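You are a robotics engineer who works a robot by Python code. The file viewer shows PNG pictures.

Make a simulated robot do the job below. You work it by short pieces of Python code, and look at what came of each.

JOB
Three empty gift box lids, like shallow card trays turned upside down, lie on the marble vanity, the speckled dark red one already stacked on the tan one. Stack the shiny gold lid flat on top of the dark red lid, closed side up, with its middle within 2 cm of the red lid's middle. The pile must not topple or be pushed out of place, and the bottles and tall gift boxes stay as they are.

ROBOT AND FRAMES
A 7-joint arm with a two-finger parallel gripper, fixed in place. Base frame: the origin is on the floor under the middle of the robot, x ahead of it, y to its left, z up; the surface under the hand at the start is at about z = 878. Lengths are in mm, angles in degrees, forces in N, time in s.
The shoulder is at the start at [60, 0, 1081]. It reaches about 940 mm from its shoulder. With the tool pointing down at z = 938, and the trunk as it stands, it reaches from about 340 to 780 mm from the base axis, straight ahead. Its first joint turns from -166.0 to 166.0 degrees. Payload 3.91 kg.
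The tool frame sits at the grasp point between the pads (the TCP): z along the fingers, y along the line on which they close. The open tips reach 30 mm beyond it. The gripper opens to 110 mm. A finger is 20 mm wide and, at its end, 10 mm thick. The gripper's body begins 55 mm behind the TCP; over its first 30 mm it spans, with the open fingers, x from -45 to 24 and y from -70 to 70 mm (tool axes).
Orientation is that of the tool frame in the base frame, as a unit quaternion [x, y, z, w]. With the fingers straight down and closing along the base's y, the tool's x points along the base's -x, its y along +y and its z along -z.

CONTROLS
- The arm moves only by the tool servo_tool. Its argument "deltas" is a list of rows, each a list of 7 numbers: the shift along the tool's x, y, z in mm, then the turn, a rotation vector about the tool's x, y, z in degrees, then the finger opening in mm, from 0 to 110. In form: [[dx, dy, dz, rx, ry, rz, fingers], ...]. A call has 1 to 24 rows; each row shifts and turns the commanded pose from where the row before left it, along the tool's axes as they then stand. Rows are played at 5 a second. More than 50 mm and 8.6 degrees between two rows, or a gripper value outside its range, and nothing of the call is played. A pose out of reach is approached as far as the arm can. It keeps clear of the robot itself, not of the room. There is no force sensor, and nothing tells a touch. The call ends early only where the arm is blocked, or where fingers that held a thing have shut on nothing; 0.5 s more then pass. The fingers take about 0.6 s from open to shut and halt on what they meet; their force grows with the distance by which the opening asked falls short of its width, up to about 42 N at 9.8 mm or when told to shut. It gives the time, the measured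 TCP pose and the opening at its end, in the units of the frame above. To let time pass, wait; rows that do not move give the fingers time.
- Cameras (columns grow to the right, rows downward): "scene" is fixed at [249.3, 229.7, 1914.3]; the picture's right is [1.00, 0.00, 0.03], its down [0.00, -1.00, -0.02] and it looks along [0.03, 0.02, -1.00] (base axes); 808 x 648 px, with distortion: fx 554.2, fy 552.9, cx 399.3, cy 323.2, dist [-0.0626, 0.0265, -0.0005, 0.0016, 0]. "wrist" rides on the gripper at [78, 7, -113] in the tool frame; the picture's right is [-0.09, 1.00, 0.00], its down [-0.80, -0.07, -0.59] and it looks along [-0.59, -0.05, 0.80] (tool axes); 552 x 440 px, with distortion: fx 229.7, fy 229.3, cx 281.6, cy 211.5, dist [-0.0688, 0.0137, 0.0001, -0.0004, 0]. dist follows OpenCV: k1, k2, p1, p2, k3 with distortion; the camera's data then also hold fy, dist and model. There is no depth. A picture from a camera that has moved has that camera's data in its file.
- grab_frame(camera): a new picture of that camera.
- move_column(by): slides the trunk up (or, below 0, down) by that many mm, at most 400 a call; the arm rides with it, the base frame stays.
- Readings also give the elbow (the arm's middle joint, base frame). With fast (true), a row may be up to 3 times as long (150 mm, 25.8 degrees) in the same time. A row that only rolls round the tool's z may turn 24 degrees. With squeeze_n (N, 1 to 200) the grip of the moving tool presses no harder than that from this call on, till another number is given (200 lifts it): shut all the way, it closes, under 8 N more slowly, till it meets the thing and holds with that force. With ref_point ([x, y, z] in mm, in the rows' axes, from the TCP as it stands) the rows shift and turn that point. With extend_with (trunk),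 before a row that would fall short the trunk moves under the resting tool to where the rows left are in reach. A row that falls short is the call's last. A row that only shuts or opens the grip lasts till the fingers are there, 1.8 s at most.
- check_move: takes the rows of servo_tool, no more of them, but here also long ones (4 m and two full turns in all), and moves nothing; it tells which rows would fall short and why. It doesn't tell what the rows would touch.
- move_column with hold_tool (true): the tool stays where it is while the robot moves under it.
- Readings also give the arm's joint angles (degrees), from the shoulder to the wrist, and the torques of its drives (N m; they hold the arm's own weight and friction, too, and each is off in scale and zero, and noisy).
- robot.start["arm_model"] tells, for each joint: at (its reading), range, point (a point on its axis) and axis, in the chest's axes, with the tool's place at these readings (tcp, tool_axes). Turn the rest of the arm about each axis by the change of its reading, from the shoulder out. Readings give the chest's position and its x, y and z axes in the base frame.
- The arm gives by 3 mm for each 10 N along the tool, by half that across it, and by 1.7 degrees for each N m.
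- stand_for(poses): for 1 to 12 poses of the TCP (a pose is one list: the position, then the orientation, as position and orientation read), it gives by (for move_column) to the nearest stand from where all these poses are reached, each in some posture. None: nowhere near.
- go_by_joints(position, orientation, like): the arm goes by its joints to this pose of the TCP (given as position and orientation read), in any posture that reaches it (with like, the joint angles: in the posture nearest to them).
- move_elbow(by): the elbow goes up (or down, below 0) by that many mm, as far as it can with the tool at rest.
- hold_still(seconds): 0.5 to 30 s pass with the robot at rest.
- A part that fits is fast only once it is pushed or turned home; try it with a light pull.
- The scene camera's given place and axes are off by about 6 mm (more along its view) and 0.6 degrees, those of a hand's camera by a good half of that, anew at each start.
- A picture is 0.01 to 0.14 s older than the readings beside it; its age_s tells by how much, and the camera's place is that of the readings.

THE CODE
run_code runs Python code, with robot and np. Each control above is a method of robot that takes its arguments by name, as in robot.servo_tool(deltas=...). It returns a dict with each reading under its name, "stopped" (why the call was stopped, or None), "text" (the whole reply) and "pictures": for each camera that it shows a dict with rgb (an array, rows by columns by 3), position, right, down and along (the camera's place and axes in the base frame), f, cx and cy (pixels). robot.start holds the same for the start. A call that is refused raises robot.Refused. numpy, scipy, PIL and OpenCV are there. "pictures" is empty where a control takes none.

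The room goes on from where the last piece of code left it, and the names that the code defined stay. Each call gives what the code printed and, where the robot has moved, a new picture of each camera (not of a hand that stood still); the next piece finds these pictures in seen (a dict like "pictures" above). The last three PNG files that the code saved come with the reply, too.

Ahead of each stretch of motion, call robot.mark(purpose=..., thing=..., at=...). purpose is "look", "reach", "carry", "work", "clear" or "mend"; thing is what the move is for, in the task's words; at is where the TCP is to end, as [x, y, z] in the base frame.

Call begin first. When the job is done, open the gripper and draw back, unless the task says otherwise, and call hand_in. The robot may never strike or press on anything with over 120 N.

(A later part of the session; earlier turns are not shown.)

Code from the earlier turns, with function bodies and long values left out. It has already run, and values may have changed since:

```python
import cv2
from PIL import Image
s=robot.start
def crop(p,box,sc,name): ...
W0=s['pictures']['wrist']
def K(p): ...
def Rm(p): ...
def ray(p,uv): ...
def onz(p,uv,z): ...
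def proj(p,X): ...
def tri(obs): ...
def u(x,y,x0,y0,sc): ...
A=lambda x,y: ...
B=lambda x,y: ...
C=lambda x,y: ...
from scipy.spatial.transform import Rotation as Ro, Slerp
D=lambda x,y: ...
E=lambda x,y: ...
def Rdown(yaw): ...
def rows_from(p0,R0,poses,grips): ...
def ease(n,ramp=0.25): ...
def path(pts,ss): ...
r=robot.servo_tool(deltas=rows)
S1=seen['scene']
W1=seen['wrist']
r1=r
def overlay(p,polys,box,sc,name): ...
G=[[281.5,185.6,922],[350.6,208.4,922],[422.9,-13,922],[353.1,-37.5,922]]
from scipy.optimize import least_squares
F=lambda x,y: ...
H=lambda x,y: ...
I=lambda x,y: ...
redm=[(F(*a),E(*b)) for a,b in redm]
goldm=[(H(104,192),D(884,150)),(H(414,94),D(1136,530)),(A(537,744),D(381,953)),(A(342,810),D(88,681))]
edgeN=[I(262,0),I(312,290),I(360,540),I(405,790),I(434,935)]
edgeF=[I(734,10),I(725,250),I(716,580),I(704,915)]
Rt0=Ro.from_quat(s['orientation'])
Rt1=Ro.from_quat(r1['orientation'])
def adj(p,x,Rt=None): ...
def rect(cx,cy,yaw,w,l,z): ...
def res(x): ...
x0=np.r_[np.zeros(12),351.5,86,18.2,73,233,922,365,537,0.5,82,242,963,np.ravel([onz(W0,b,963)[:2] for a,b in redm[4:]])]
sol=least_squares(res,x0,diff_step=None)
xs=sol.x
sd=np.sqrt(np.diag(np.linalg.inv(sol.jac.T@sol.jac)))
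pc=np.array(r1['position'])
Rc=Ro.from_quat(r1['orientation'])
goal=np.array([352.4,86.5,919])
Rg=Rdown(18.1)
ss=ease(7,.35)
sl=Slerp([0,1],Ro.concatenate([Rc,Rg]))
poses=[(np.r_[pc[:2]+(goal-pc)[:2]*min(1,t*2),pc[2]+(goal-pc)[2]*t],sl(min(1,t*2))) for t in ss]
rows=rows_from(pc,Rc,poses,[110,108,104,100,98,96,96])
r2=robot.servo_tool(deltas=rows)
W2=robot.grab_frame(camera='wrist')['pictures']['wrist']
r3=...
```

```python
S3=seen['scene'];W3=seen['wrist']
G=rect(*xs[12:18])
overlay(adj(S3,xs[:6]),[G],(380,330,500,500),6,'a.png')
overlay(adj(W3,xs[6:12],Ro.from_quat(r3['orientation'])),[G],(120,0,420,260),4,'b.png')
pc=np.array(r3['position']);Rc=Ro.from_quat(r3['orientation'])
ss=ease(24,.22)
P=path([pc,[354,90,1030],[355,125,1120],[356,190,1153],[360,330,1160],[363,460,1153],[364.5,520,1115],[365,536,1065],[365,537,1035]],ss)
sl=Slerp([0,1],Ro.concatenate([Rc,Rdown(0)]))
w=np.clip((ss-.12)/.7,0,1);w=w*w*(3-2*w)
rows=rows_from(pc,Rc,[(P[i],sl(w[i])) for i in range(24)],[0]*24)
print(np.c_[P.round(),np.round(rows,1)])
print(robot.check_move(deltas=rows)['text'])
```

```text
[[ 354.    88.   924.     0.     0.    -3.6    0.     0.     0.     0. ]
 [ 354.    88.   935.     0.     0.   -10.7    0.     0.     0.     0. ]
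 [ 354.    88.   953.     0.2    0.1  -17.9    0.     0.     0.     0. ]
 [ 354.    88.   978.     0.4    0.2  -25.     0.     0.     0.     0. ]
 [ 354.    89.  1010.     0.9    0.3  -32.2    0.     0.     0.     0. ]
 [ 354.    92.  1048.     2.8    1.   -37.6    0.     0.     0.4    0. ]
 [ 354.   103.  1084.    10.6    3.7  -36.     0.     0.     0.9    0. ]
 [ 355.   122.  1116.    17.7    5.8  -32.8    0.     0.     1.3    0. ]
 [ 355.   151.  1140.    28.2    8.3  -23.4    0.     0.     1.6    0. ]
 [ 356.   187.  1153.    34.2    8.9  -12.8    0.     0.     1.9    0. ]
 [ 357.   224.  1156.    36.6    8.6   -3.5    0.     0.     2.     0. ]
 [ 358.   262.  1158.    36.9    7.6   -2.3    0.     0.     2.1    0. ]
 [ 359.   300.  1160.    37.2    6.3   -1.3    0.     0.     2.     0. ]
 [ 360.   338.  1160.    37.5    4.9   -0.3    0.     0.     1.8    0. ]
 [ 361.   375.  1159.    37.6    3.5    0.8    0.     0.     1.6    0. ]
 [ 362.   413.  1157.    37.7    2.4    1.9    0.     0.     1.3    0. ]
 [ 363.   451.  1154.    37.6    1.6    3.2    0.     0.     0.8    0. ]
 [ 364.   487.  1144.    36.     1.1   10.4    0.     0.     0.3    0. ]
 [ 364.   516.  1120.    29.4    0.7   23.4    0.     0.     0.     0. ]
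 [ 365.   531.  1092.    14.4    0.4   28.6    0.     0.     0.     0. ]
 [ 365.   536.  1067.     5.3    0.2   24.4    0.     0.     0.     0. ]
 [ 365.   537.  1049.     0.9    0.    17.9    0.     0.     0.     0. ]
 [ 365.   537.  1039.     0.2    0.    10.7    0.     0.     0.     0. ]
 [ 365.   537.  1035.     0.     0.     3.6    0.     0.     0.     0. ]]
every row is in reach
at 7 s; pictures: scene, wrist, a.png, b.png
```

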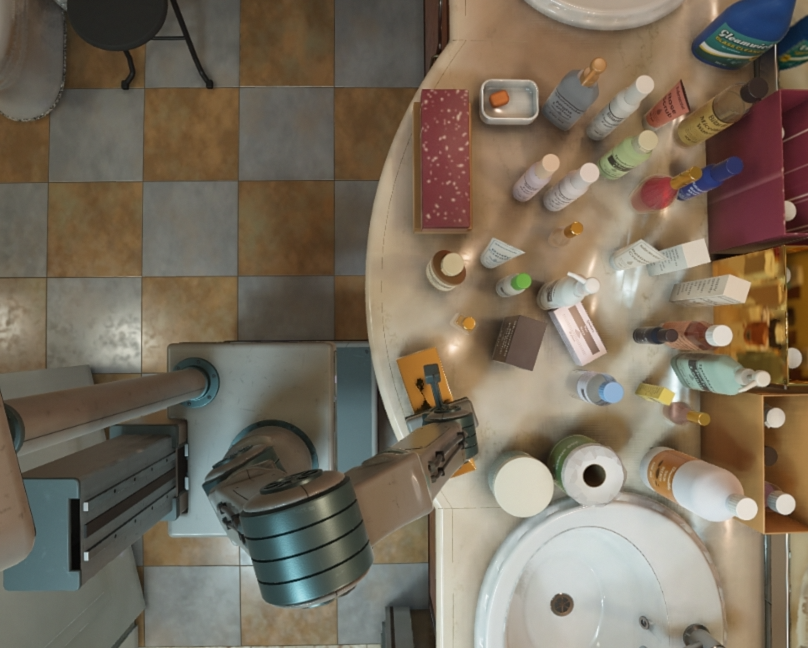

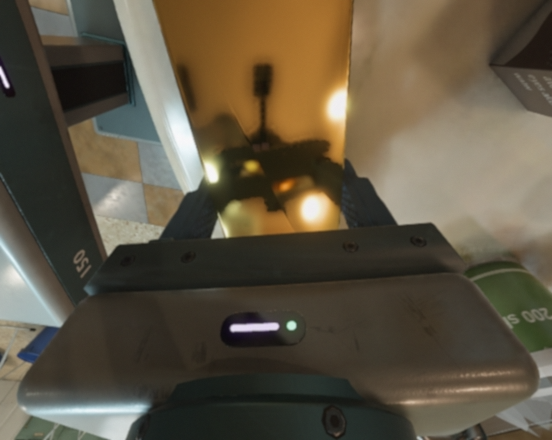

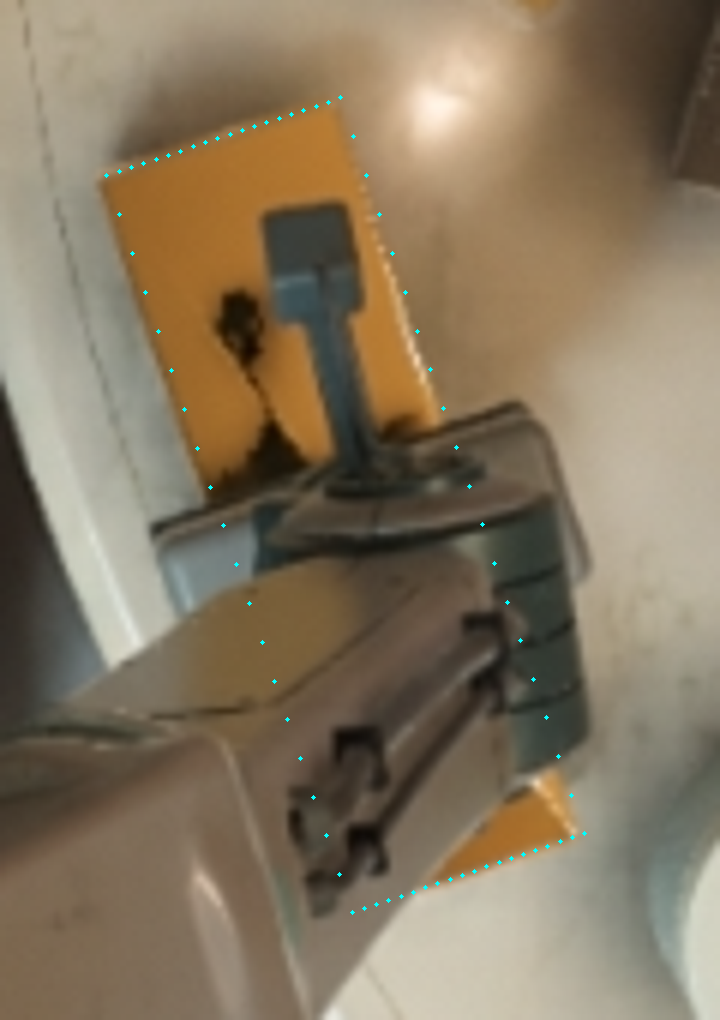

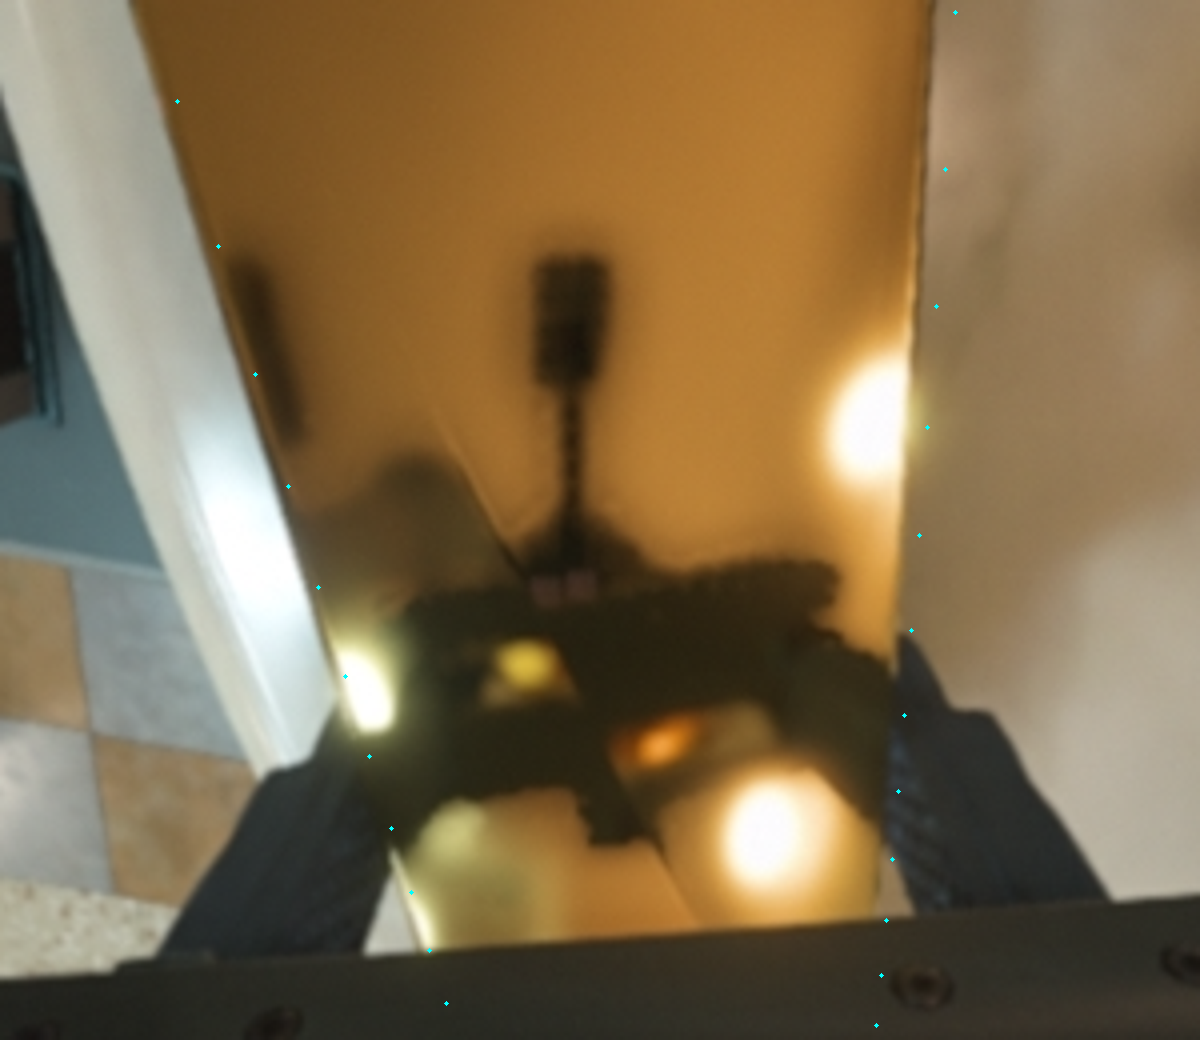

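```python
J=lambda x,y:u(x,y,120,0,4)
eN3=[J(130,0),J(213,262),J(284,500),J(325,635),J(393,860)]
eF3=[J(935,5),J(920,280),J(905,540),J(878,900)]
Rt3=Ro.from_quat(r3['orientation']);p3=np.array(r3['position'])
def res2(x):
    o=[res(x[:-3])]
    Wc=adj(W3,x[6:12],Rt3)
    ex=x[-3:]
    for qs,sg in((eN3,1),(eF3,-1)):
        T=np.array([Rt3.inv().apply(onz(Wc,q,x[17]+ex[2])-p3) for q in qs])
        o.append((T[:,1]-ex[0]-np.radians(ex[1])*T[:,0]+sg*x[15]/2)/.4)
    o.append([ex[0]/.5,ex[1]/.5,ex[2]/1,(x[15]-75)/.7])
    return np.concatenate(o)
sol2=least_squares(res2,np.r_[xs,0,0,0]);x2=sol2.x;sd=np.sqrt(np.diag(np.linalg.inv(sol2.jac.T@sol2.jac)))
print(sol2.cost,len(sol2.fun));print(x2[:24].reshape(4,6).round(2),x2[-3:]);print(sd[:24].reshape(4,6).round(2))
# finger tips in the wrist picture
for nm,q in (('L',I(184,686)),('L2',I(213,778)),('R',I(839,630)),('R2',I(830,722))):
    o,d=ray(W1,q);o=Rt1.inv().apply(o-np.array(r1['position']));d=Rt1.inv().apply(d)
    print(nm,(o+d*(30-o[2])/d[2]).round(1))
```

```text
19.346522125524118 118
[[  2.11   1.33   0.69   0.03  -0.16  -0.25]
 [ -1.45   2.09   0.07  -0.12  -0.09  -0.14]
 [355.1   87.77  18.08  74.2  233.87 920.21]
 [367.35 540.84   0.05  82.43 244.38 962.3 ]] [-0.20833094 -0.28343046  0.1744163 ]
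[[3.37 3.38 3.93 0.2  0.2  0.18]
 [1.2  0.62 2.12 0.15 0.16 0.17]
 [0.62 1.72 0.19 0.48 1.34 2.6 ]
 [1.55 1.36 0.19 0.73 1.78 3.6 ]]
L [ 14.3 -57.8  30. ]
L2 [ -4.4 -58.1  30. ]
R [14.8 53.  30. ]
R2 [-2.5 53.2 30. ]
at 7 s; pictures: none, as the robot has not moved
```

```python
P=path([pc,[354,90,1030],[355,125,1120],[356,190,1153],[361,330,1160],[365,462,1153],[367,523,1115],[367.5,540,1062],[367.5,541,1030]],ss)
rows=rows_from(pc,Rc,[(P[i],sl(w[i])) for i in range(24)],[0]*24)
robot.mark(purpose='carry',thing='shiny gold lid',at=[367.5,541,1030])
r4=robot.servo_tool(deltas=rows);print(r4['text'])
```

```text
clock: 12.1
position: [365.8, 541.5, 1029.8]
orientation: [0.705, 0.709, 0.002, 0.0]
finger_gap: 74.5
joint angles: [-60.2, 42.3, 0.7, 70.6, -0.6, 66.9, 150.6]
joint torques: [0.57, -33.69, -1.08, -5.73, 0.12, -0.19, -0.2]
elbow: [200.0, 245.0, 1334.9]
joints allow a turn about the tool's z of: [40.0, -350.0]
trunk travel left (down, up): [-526.0, 84.0]
chest position: [-0.3, 1.0, 1080.1]
chest axes: [[1.0, 0.0, 0.0], [0.0, 1.0, -0.0003], [0.0, 0.0003, 1.0]]
at 12 s; pictures: scene, wrist
```

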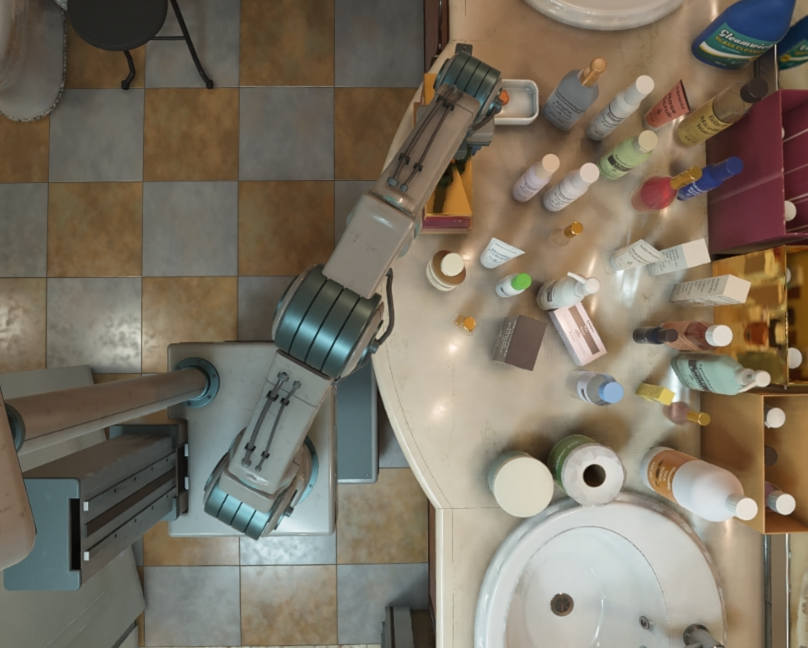

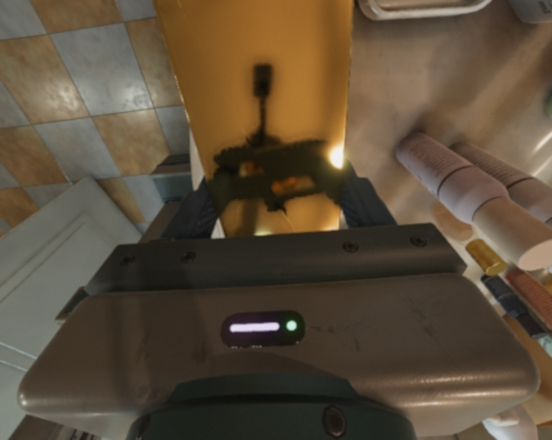

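```python
S4=seen['scene'];W4=seen['wrist'];p4=np.array(r4['position']);Rt4=Ro.from_quat(r4['orientation'])
Sc4=adj(S4,x2[:6])
Gt=np.array([[117,-37.1,0.2],[117,37.1,0.2],[-117,37.1,0.2],[-117,-37.1,0.2]])
G4=Rt4.apply(Gt)+p4;RD=rect(*x2[18:24])
print(G4.round(1),RD.round(1))
overlay(Sc4,[G4,RD],(400,60,500,245),7,'a.png')
crop(S4,(410,180,490,245),12,'b.png')
crop(S4,(405,60,465,120),12,'c.png')
```

```text
[[ 328.   658.3 1029.8]
 [ 402.2  658.7 1030. ]
 [ 403.6  424.7 1029.4]
 [ 329.4  424.3 1029.2]] [[326.  663.  962.3]
 [408.5 663.1 962.3]
 [408.7 418.7 962.3]
 [326.2 418.6 962.3]]
at 12 s; pictures: a.png, b.png, c.png
```

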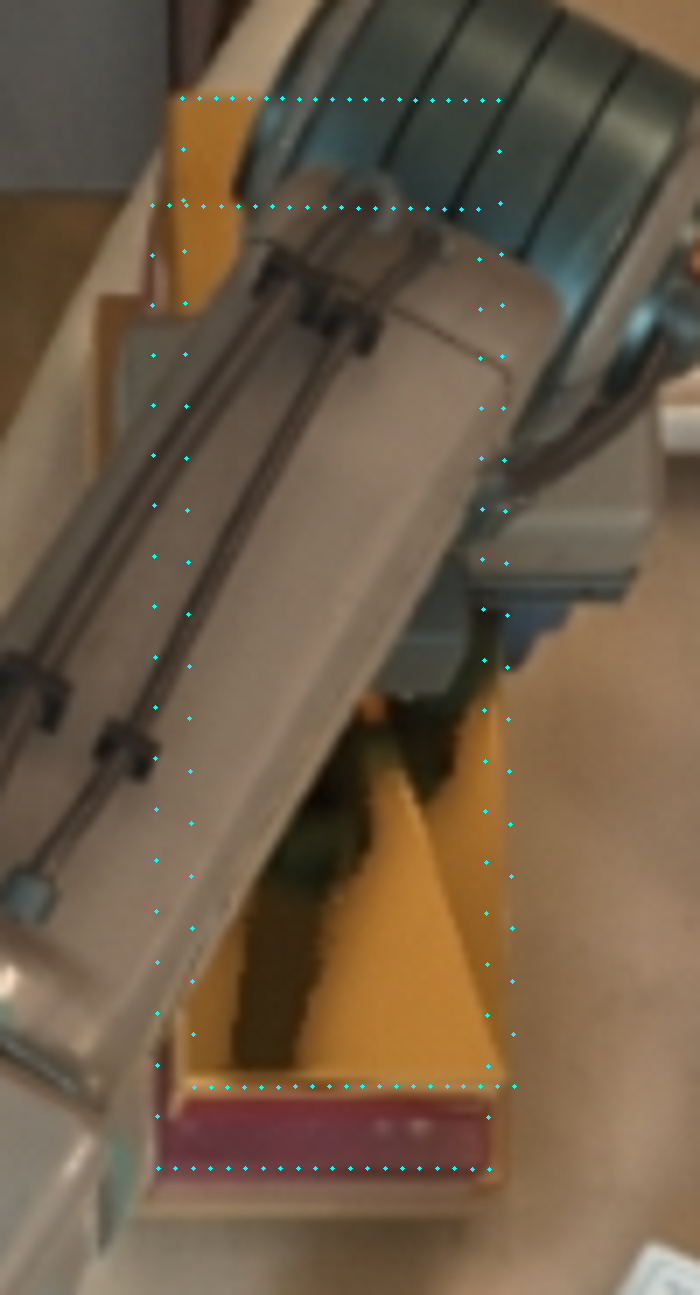

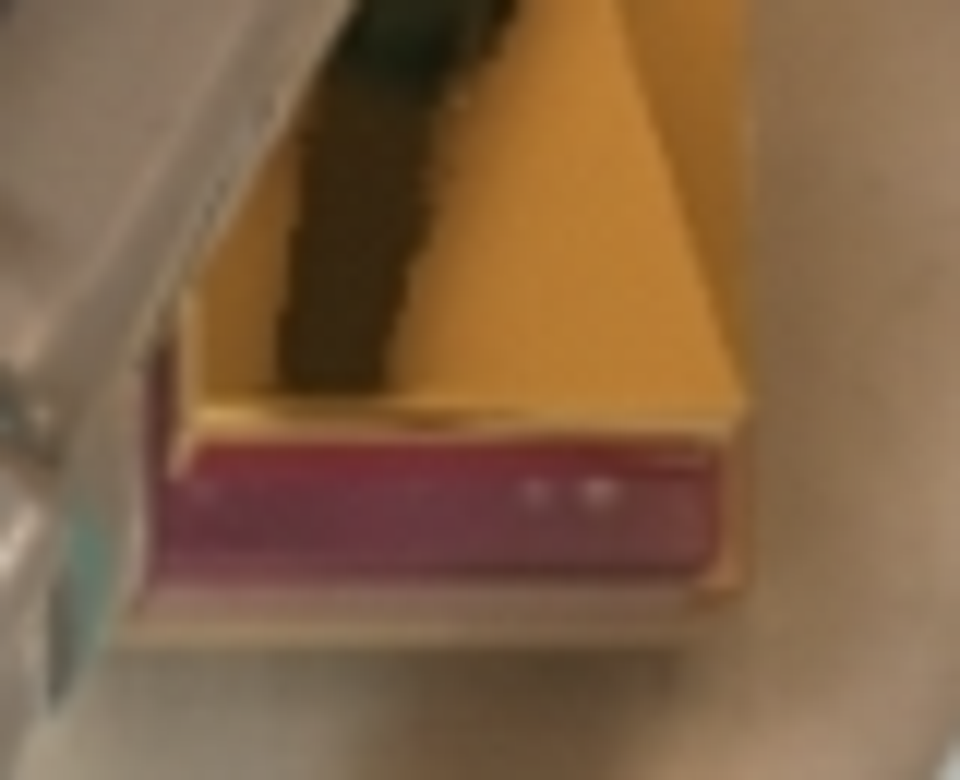

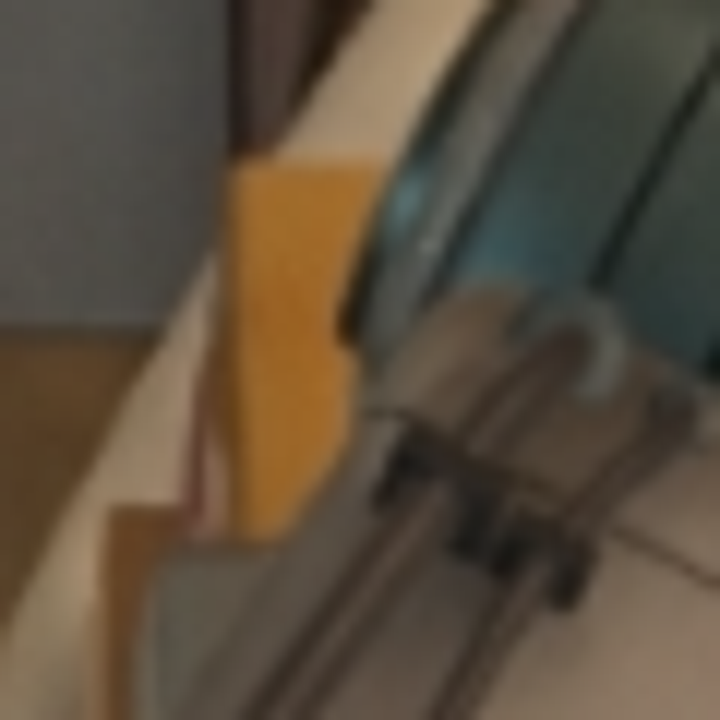

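```python
Lb=lambda x,y:u(x,y,410,180,12);Lc=lambda x,y:u(x,y,405,60,12)
obs4=[Lc(233,160),Lb(748,402),Lb(190,402)]
for q in obs4: print(onz(Sc4,q,1030).round(1))
M=lambda x,y:u(x,y,380,330,6)
obs3=[M(100,177),M(335,100),M(580,835)]
def res3(x):
    o=[res2(x[:-6])]
    Sc=adj(S4,x[:6]);Wa=adj(W0,x[6:12],Rt0)
    ex=x[-9:-6];ox=x[-6];w_,l_=x[15],x[16];tz=p3[2]-x[17]
    g=np.array([[l_/2,-w_/2,0],[l_/2,w_/2,0],[-l_/2,w_/2,0],[-l_/2,-w_/2,0]])
    g=Ro.from_euler('z',ex[1],degrees=True).apply(g)+[ox,ex[0],tz]
    res3.g4=Rt4.apply(g)+p4+x[-5:-2]
    o.append((proj(Sc,(Rt3.apply(g)+p3)[:3])-obs3).ravel()/.5)
    o.append((proj(Sc,res3.g4[[0,2,3]])-obs4).ravel()/.4)
    o.append(x[-5:-2]/.7)
    X=[x[-2],x[-1],878]
    o.append((proj(Sc,X)[0]-A(411,941))/.5);o.append((proj(Wa,X)[0]-D(125,768))/.6)
    return np.concatenate(o)
sol3=least_squares(res3,np.r_[x2,0,0,0,0,383,-96]);x3=sol3.x;sd=np.sqrt(np.diag(np.linalg.inv(sol3.jac.T@sol3.jac)));res3(x3)
print(sol3.cost,len(sol3.fun));print(x3[:24].reshape(4,6).round(2),x3[-9:].round(2));print(sd[:24].reshape(4,6).round(2))
g4=res3.g4;print(g4.round(1),g4.mean(0).round(1),'shift',(x3[18:20]-g4.mean(0)[:2]).round(1),'yaw',np.degrees(np.arctan2(*(g4[1]-g4[0])[[1,0]])))
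```

```text
[ 325.3  659.3 1030. ]
[ 401.7  427.4 1030. ]
[ 326.3  427.  1030. ]
23.318474606356784 137
[[  3.66  -0.72  -1.9    0.23  -0.11  -0.45]
 [ -2.45   2.12  -0.43  -0.23  -0.1    0.08]
 [354.75  89.34  17.85  74.02 232.48 921.41]
 [368.76 540.54  -0.2   82.12 243.73 964.21]] [ -0.34   0.06  -0.21   1.49  -0.51   0.25  -0.04 385.49 -93.74]
[[3.27 2.71 2.18 0.15 0.2  0.11]
 [1.02 0.56 1.54 0.12 0.16 0.1 ]
 [0.45 0.98 0.13 0.31 0.57 1.52]
 [0.92 0.99 0.13 0.55 1.2  2.63]]
[[ 327.4  659.3 1030.8]
 [ 401.4  659.6 1031. ]
 [ 402.5  427.2 1030.3]
 [ 328.5  426.8 1030.1]] [ 364.9  543.2 1030.6] shift [ 3.8 -2.7] yaw 0.25975554656949484
at 12 s; pictures: none, as the robot has not moved
```

```python
g=robot.grab_frame(camera='wrist');print(g['text'][:200])
tgt=np.array([369.3,539.0,1005.8])
robot.mark(purpose='carry',thing='shiny gold lid',at=tgt.tolist())
cmd=np.array([367.2,541.4,1029.6]);Rcm=Rdown(0.15);Rf=Rdown(-0.15)
sl=Slerp([0,1],Ro.concatenate([Rcm,Rf]))
zs=[1026,1020,1015,1011,1008.5,1007,1005.8];fs=[.35,.8,1,1,1,1,1]
rows=rows_from(cmd,Rcm,[(np.r_[cmd[:2]+(tgt-cmd)[:2]*f,z],sl(f)) for z,f in zip(zs,fs)],[0]*7)
r5=robot.servo_tool(deltas=rows);print(r5['text'])
```

```text
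taken
clock: 13.7
position: [369.4, 538.8, 1009.7]
orientation: [0.708, 0.706, 0.0, 0.0]
finger_gap: 74.5
joint angles: [-59.9, 43.5, 0.4, 71.8, -0.3, 64.6, 150.6]
joint torques: [-0.26, -27.41, -0.78, -3.81, 0.02, -0.39, -0.14]
elbow: [202.9, 248.9, 1330.3]
joints allow a turn about the tool's z of: [50.0, -360.0]
trunk travel left (down, up): [-526.0, 84.0]
chest position: [-0.5, 0.6, 1080.2]
chest axes: [[1.0, 0.0, 0.0002], [0.0, 1.0, 0.0001], [-0.0002, -0.0001, 1.0]]
at 14 s; pictures: scene, wrist
```

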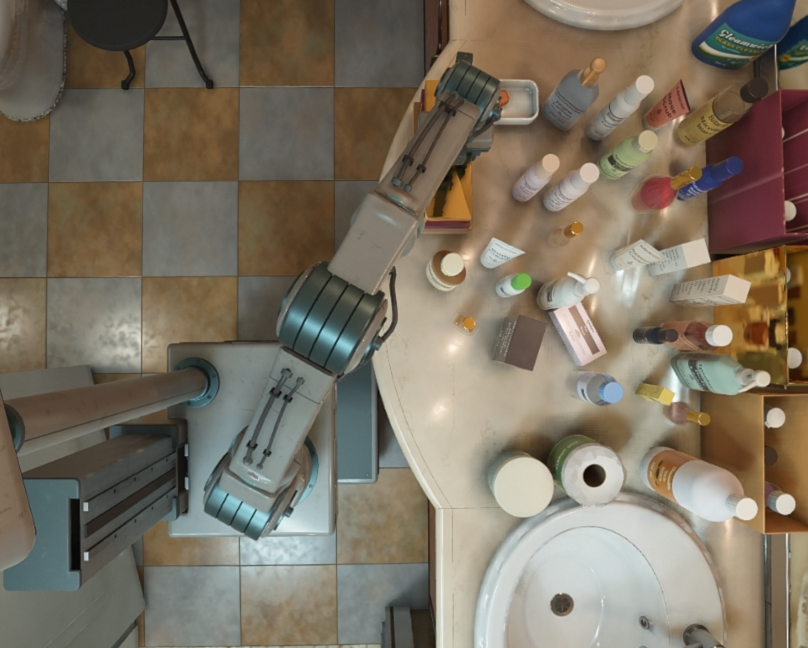

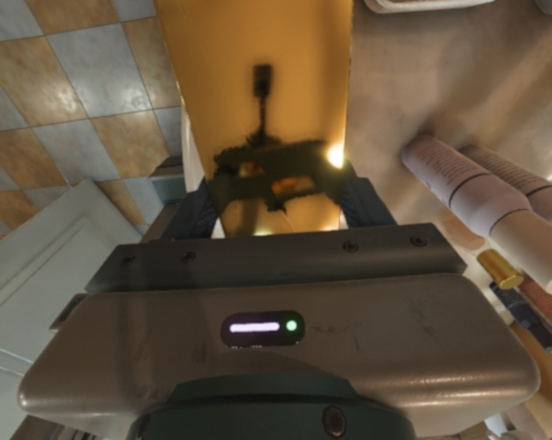

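```python
S5=seen['scene'];Sc5=adj(S5,x3[:6])
RD=rect(*x3[18:24]);GD=rect(x3[18],x3[19],x3[20],74,232.5,1009)
overlay(Sc5,[GD,RD],(400,60,500,245),7,'a.png')
crop(S5,(410,180,490,245),12,'b.png')
```

```text
at 14 s; pictures: a.png, b.png
```

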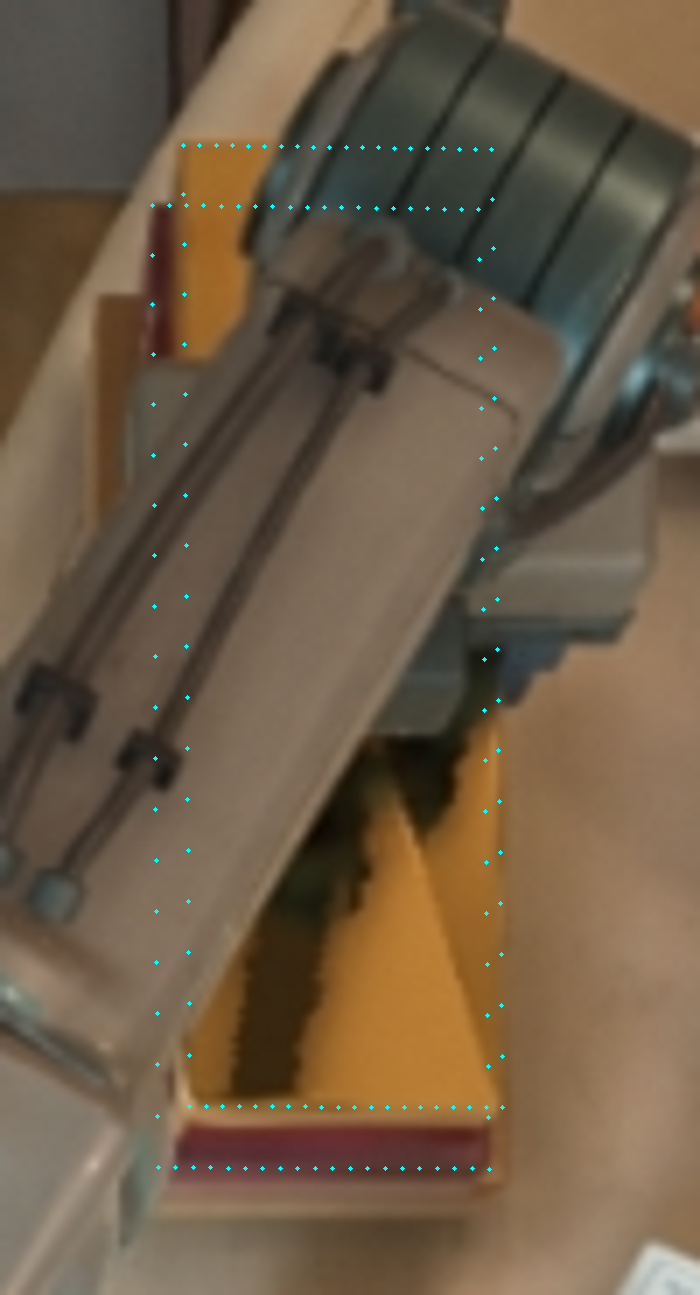

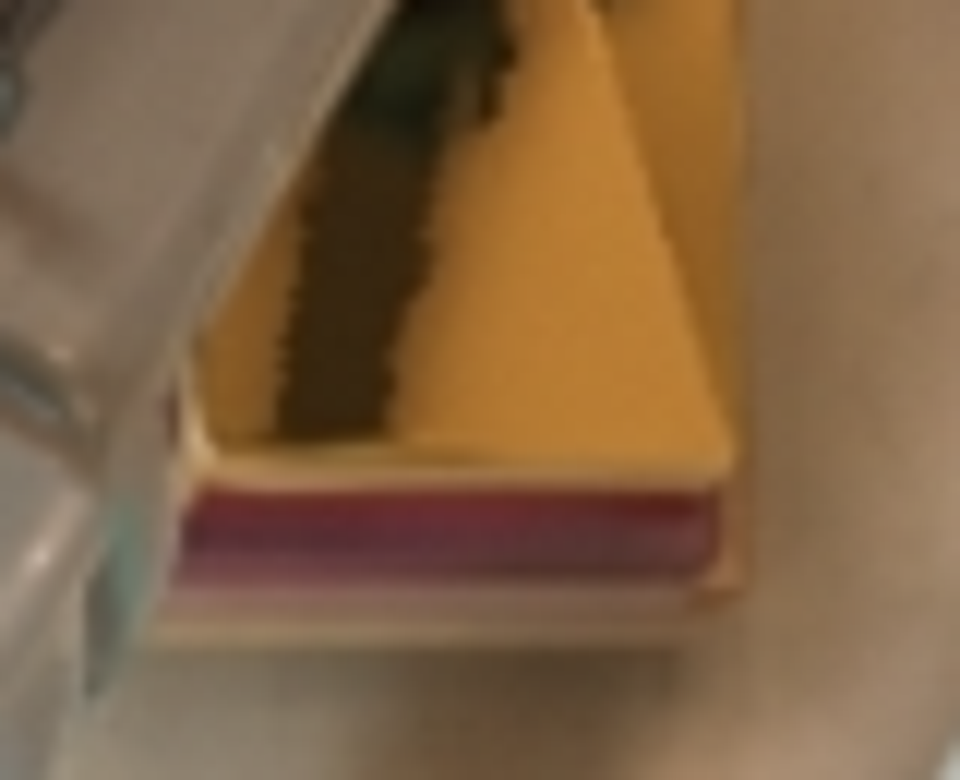

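```python
end=[240,500,1140]
st=tgt+[0,0,3]
ss=ease(10,.3)
P=path([st,[369,539,1060],[335,528,1115],end],ss)
rows=[[0,0,-3,0,0,0,100],[0,0,0,0,0,0,104]]+rows_from(st,Rf,[(q,Rf) for q in P],[110]*10)
print(P.round());c=robot.check_move(deltas=rows)['text'];print(c)
if 'every row is in reach' in c:
    robot.mark(purpose='clear',thing='shiny gold lid',at=end)
    r6=robot.servo_tool(deltas=rows);print(r6['text'])
```

```text
[[ 369.  539. 1014.]
 [ 369.  539. 1030.]
 [ 369.  539. 1056.]
 [ 361.  536. 1086.]
 [ 341.  530. 1111.]
 [ 314.  522. 1125.]
 [ 285.  513. 1135.]
 [ 260.  506. 1139.]
 [ 245.  501. 1140.]
 [ 240.  500. 1140.]]
every row is in reach
clock: 16.5
position: [239.4, 498.8, 1139.9]
orientation: [0.708, 0.706, 0.0, 0.001]
finger_gap: 109.7
joint angles: [-69.5, 23.3, 1.2, 84.1, -0.7, 72.5, 161.0]
joint torques: [-0.25, -24.94, -0.9, -5.39, 0.14, 0.0, -0.16]
elbow: [122.5, 172.8, 1412.9]
joints allow a turn about the tool's z of: [10.0, -360.0]
trunk travel left (down, up): [-526.0, 84.0]
chest position: [-0.3, 0.9, 1080.1]
chest axes: [[1.0, 0.0, 0.0], [0.0, 1.0, -0.0002], [0.0, 0.0002, 1.0]]
at 17 s; pictures: scene, wrist
```

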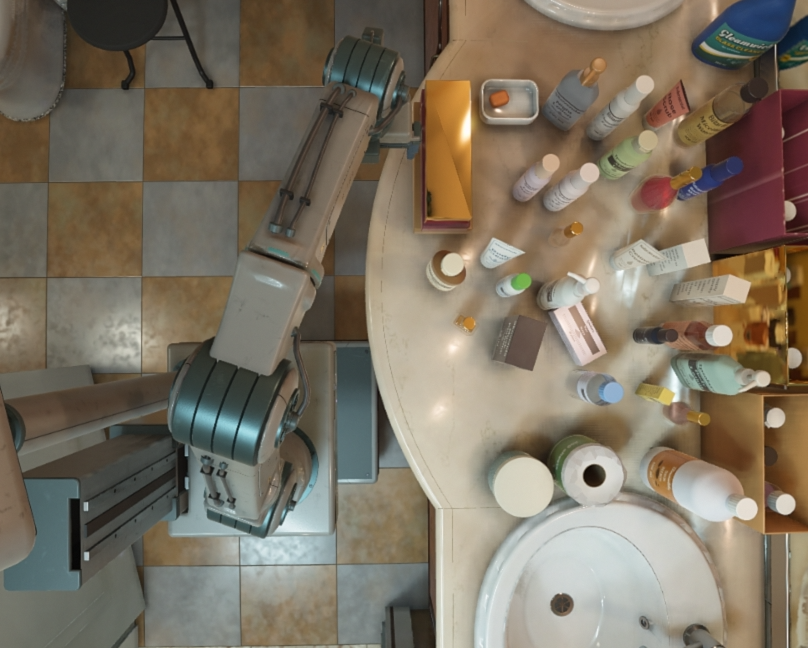

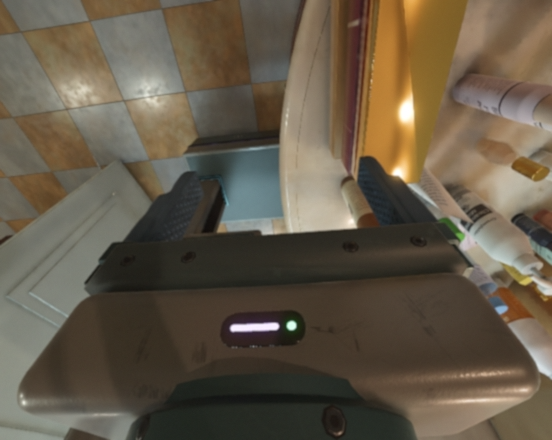

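```python
S6=seen['scene'];W6=seen['wrist']
Sc6=adj(S6,x3[:6]);Wc6=adj(W6,x3[6:12],Ro.from_quat(r6['orientation']))
overlay(Sc6,[GD,RD],(400,60,500,245),7,'a.png')
overlay(Wc6,[GD,RD],(300,0,500,220),5,'b.png')
a=cv2.GaussianBlur(S1['rgb'],(3,3),0).astype(float);b=cv2.GaussianBlur(S6['rgb'],(3,3),0).astype(float)
Image.fromarray(np.clip(abs(a-b)*4,0,255).astype('uint8')).save('c.png')
```

```text
at 17 s; pictures: a.png, b.png, c.png
```

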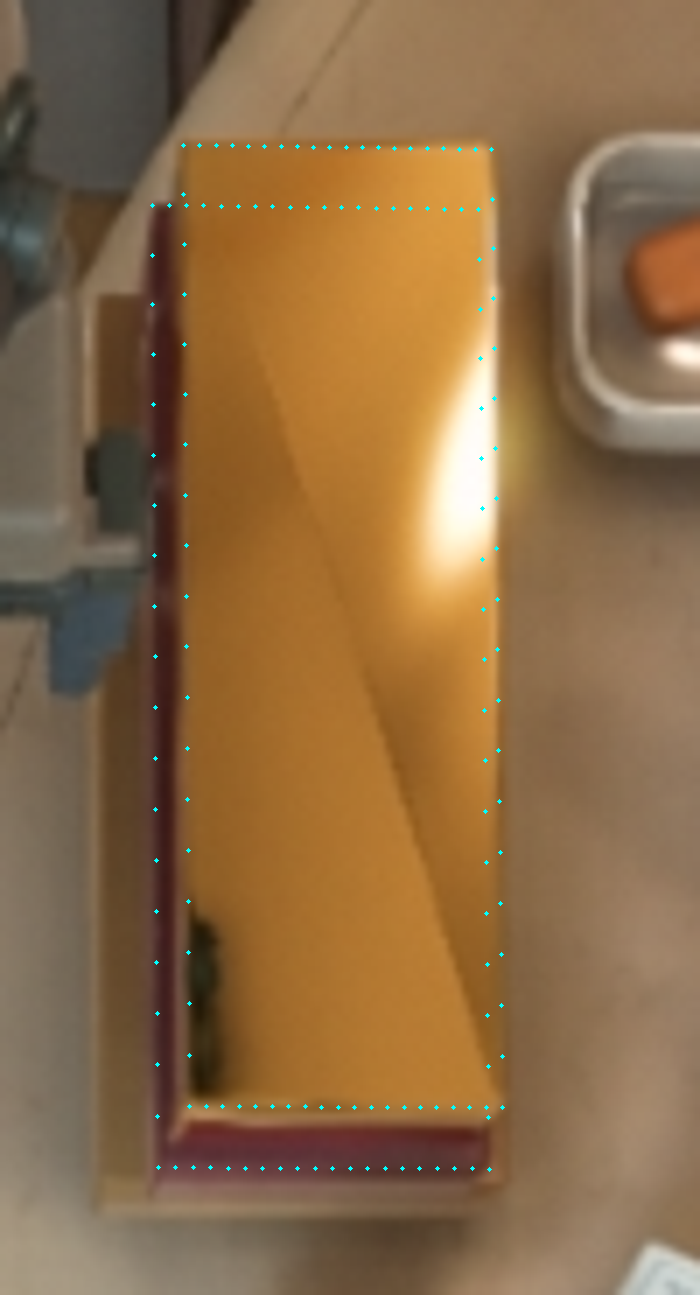

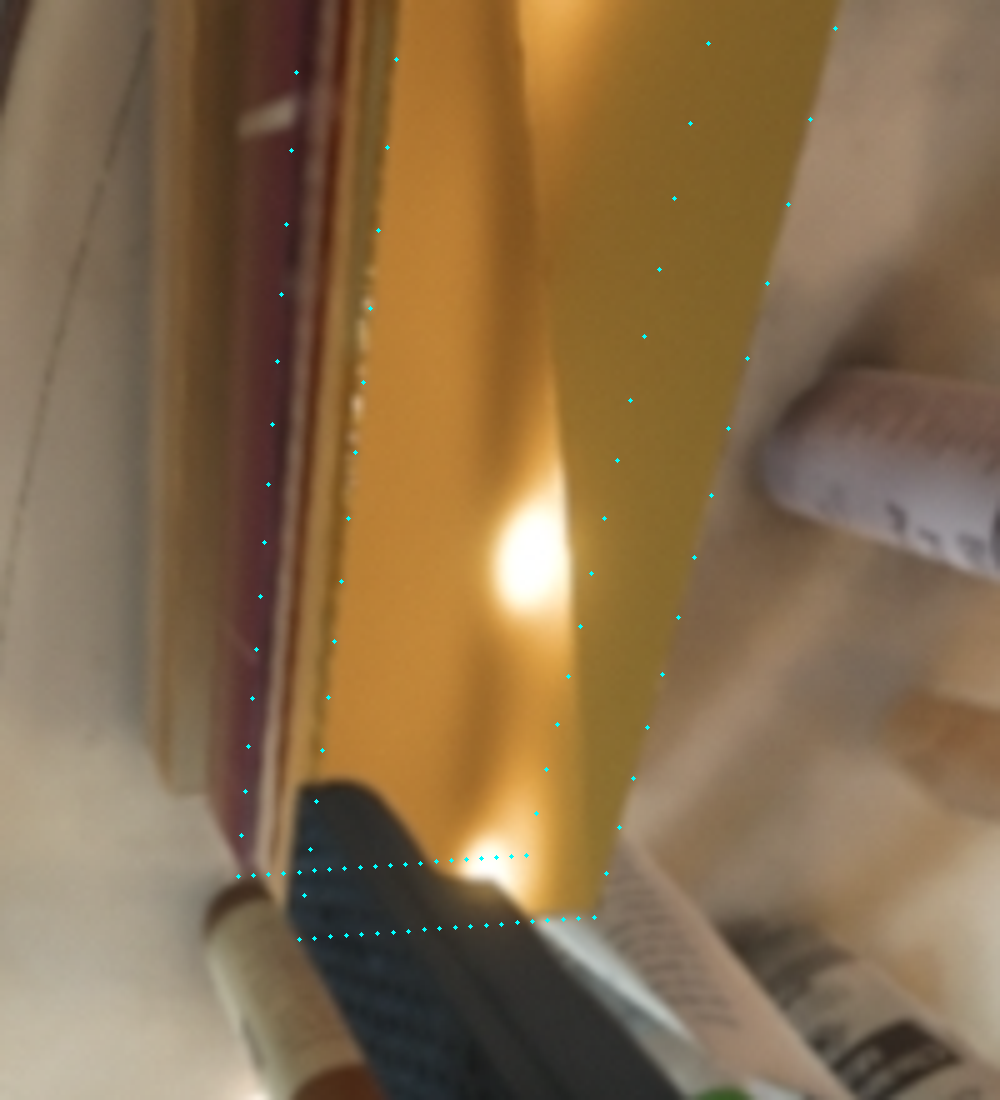

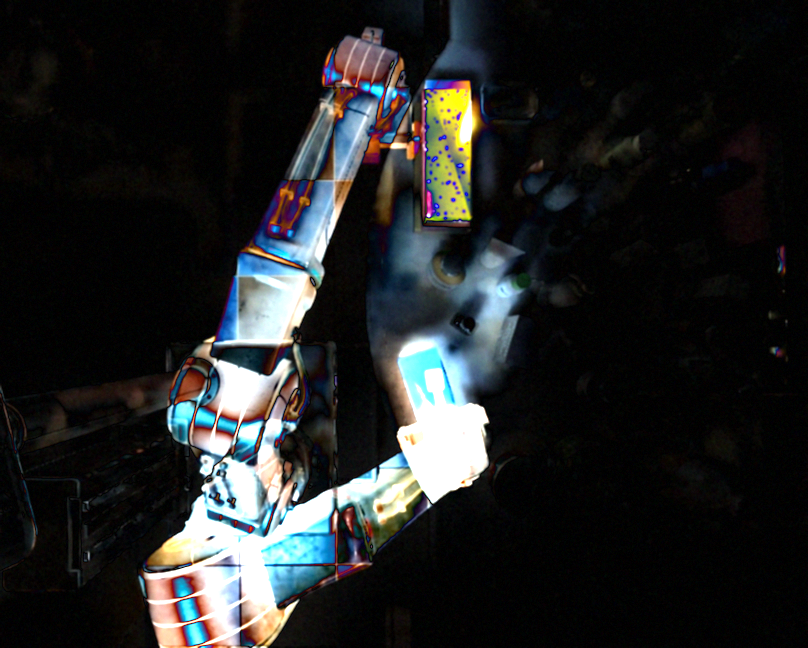

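Request:
hand_in()

```text
Handed in.
```

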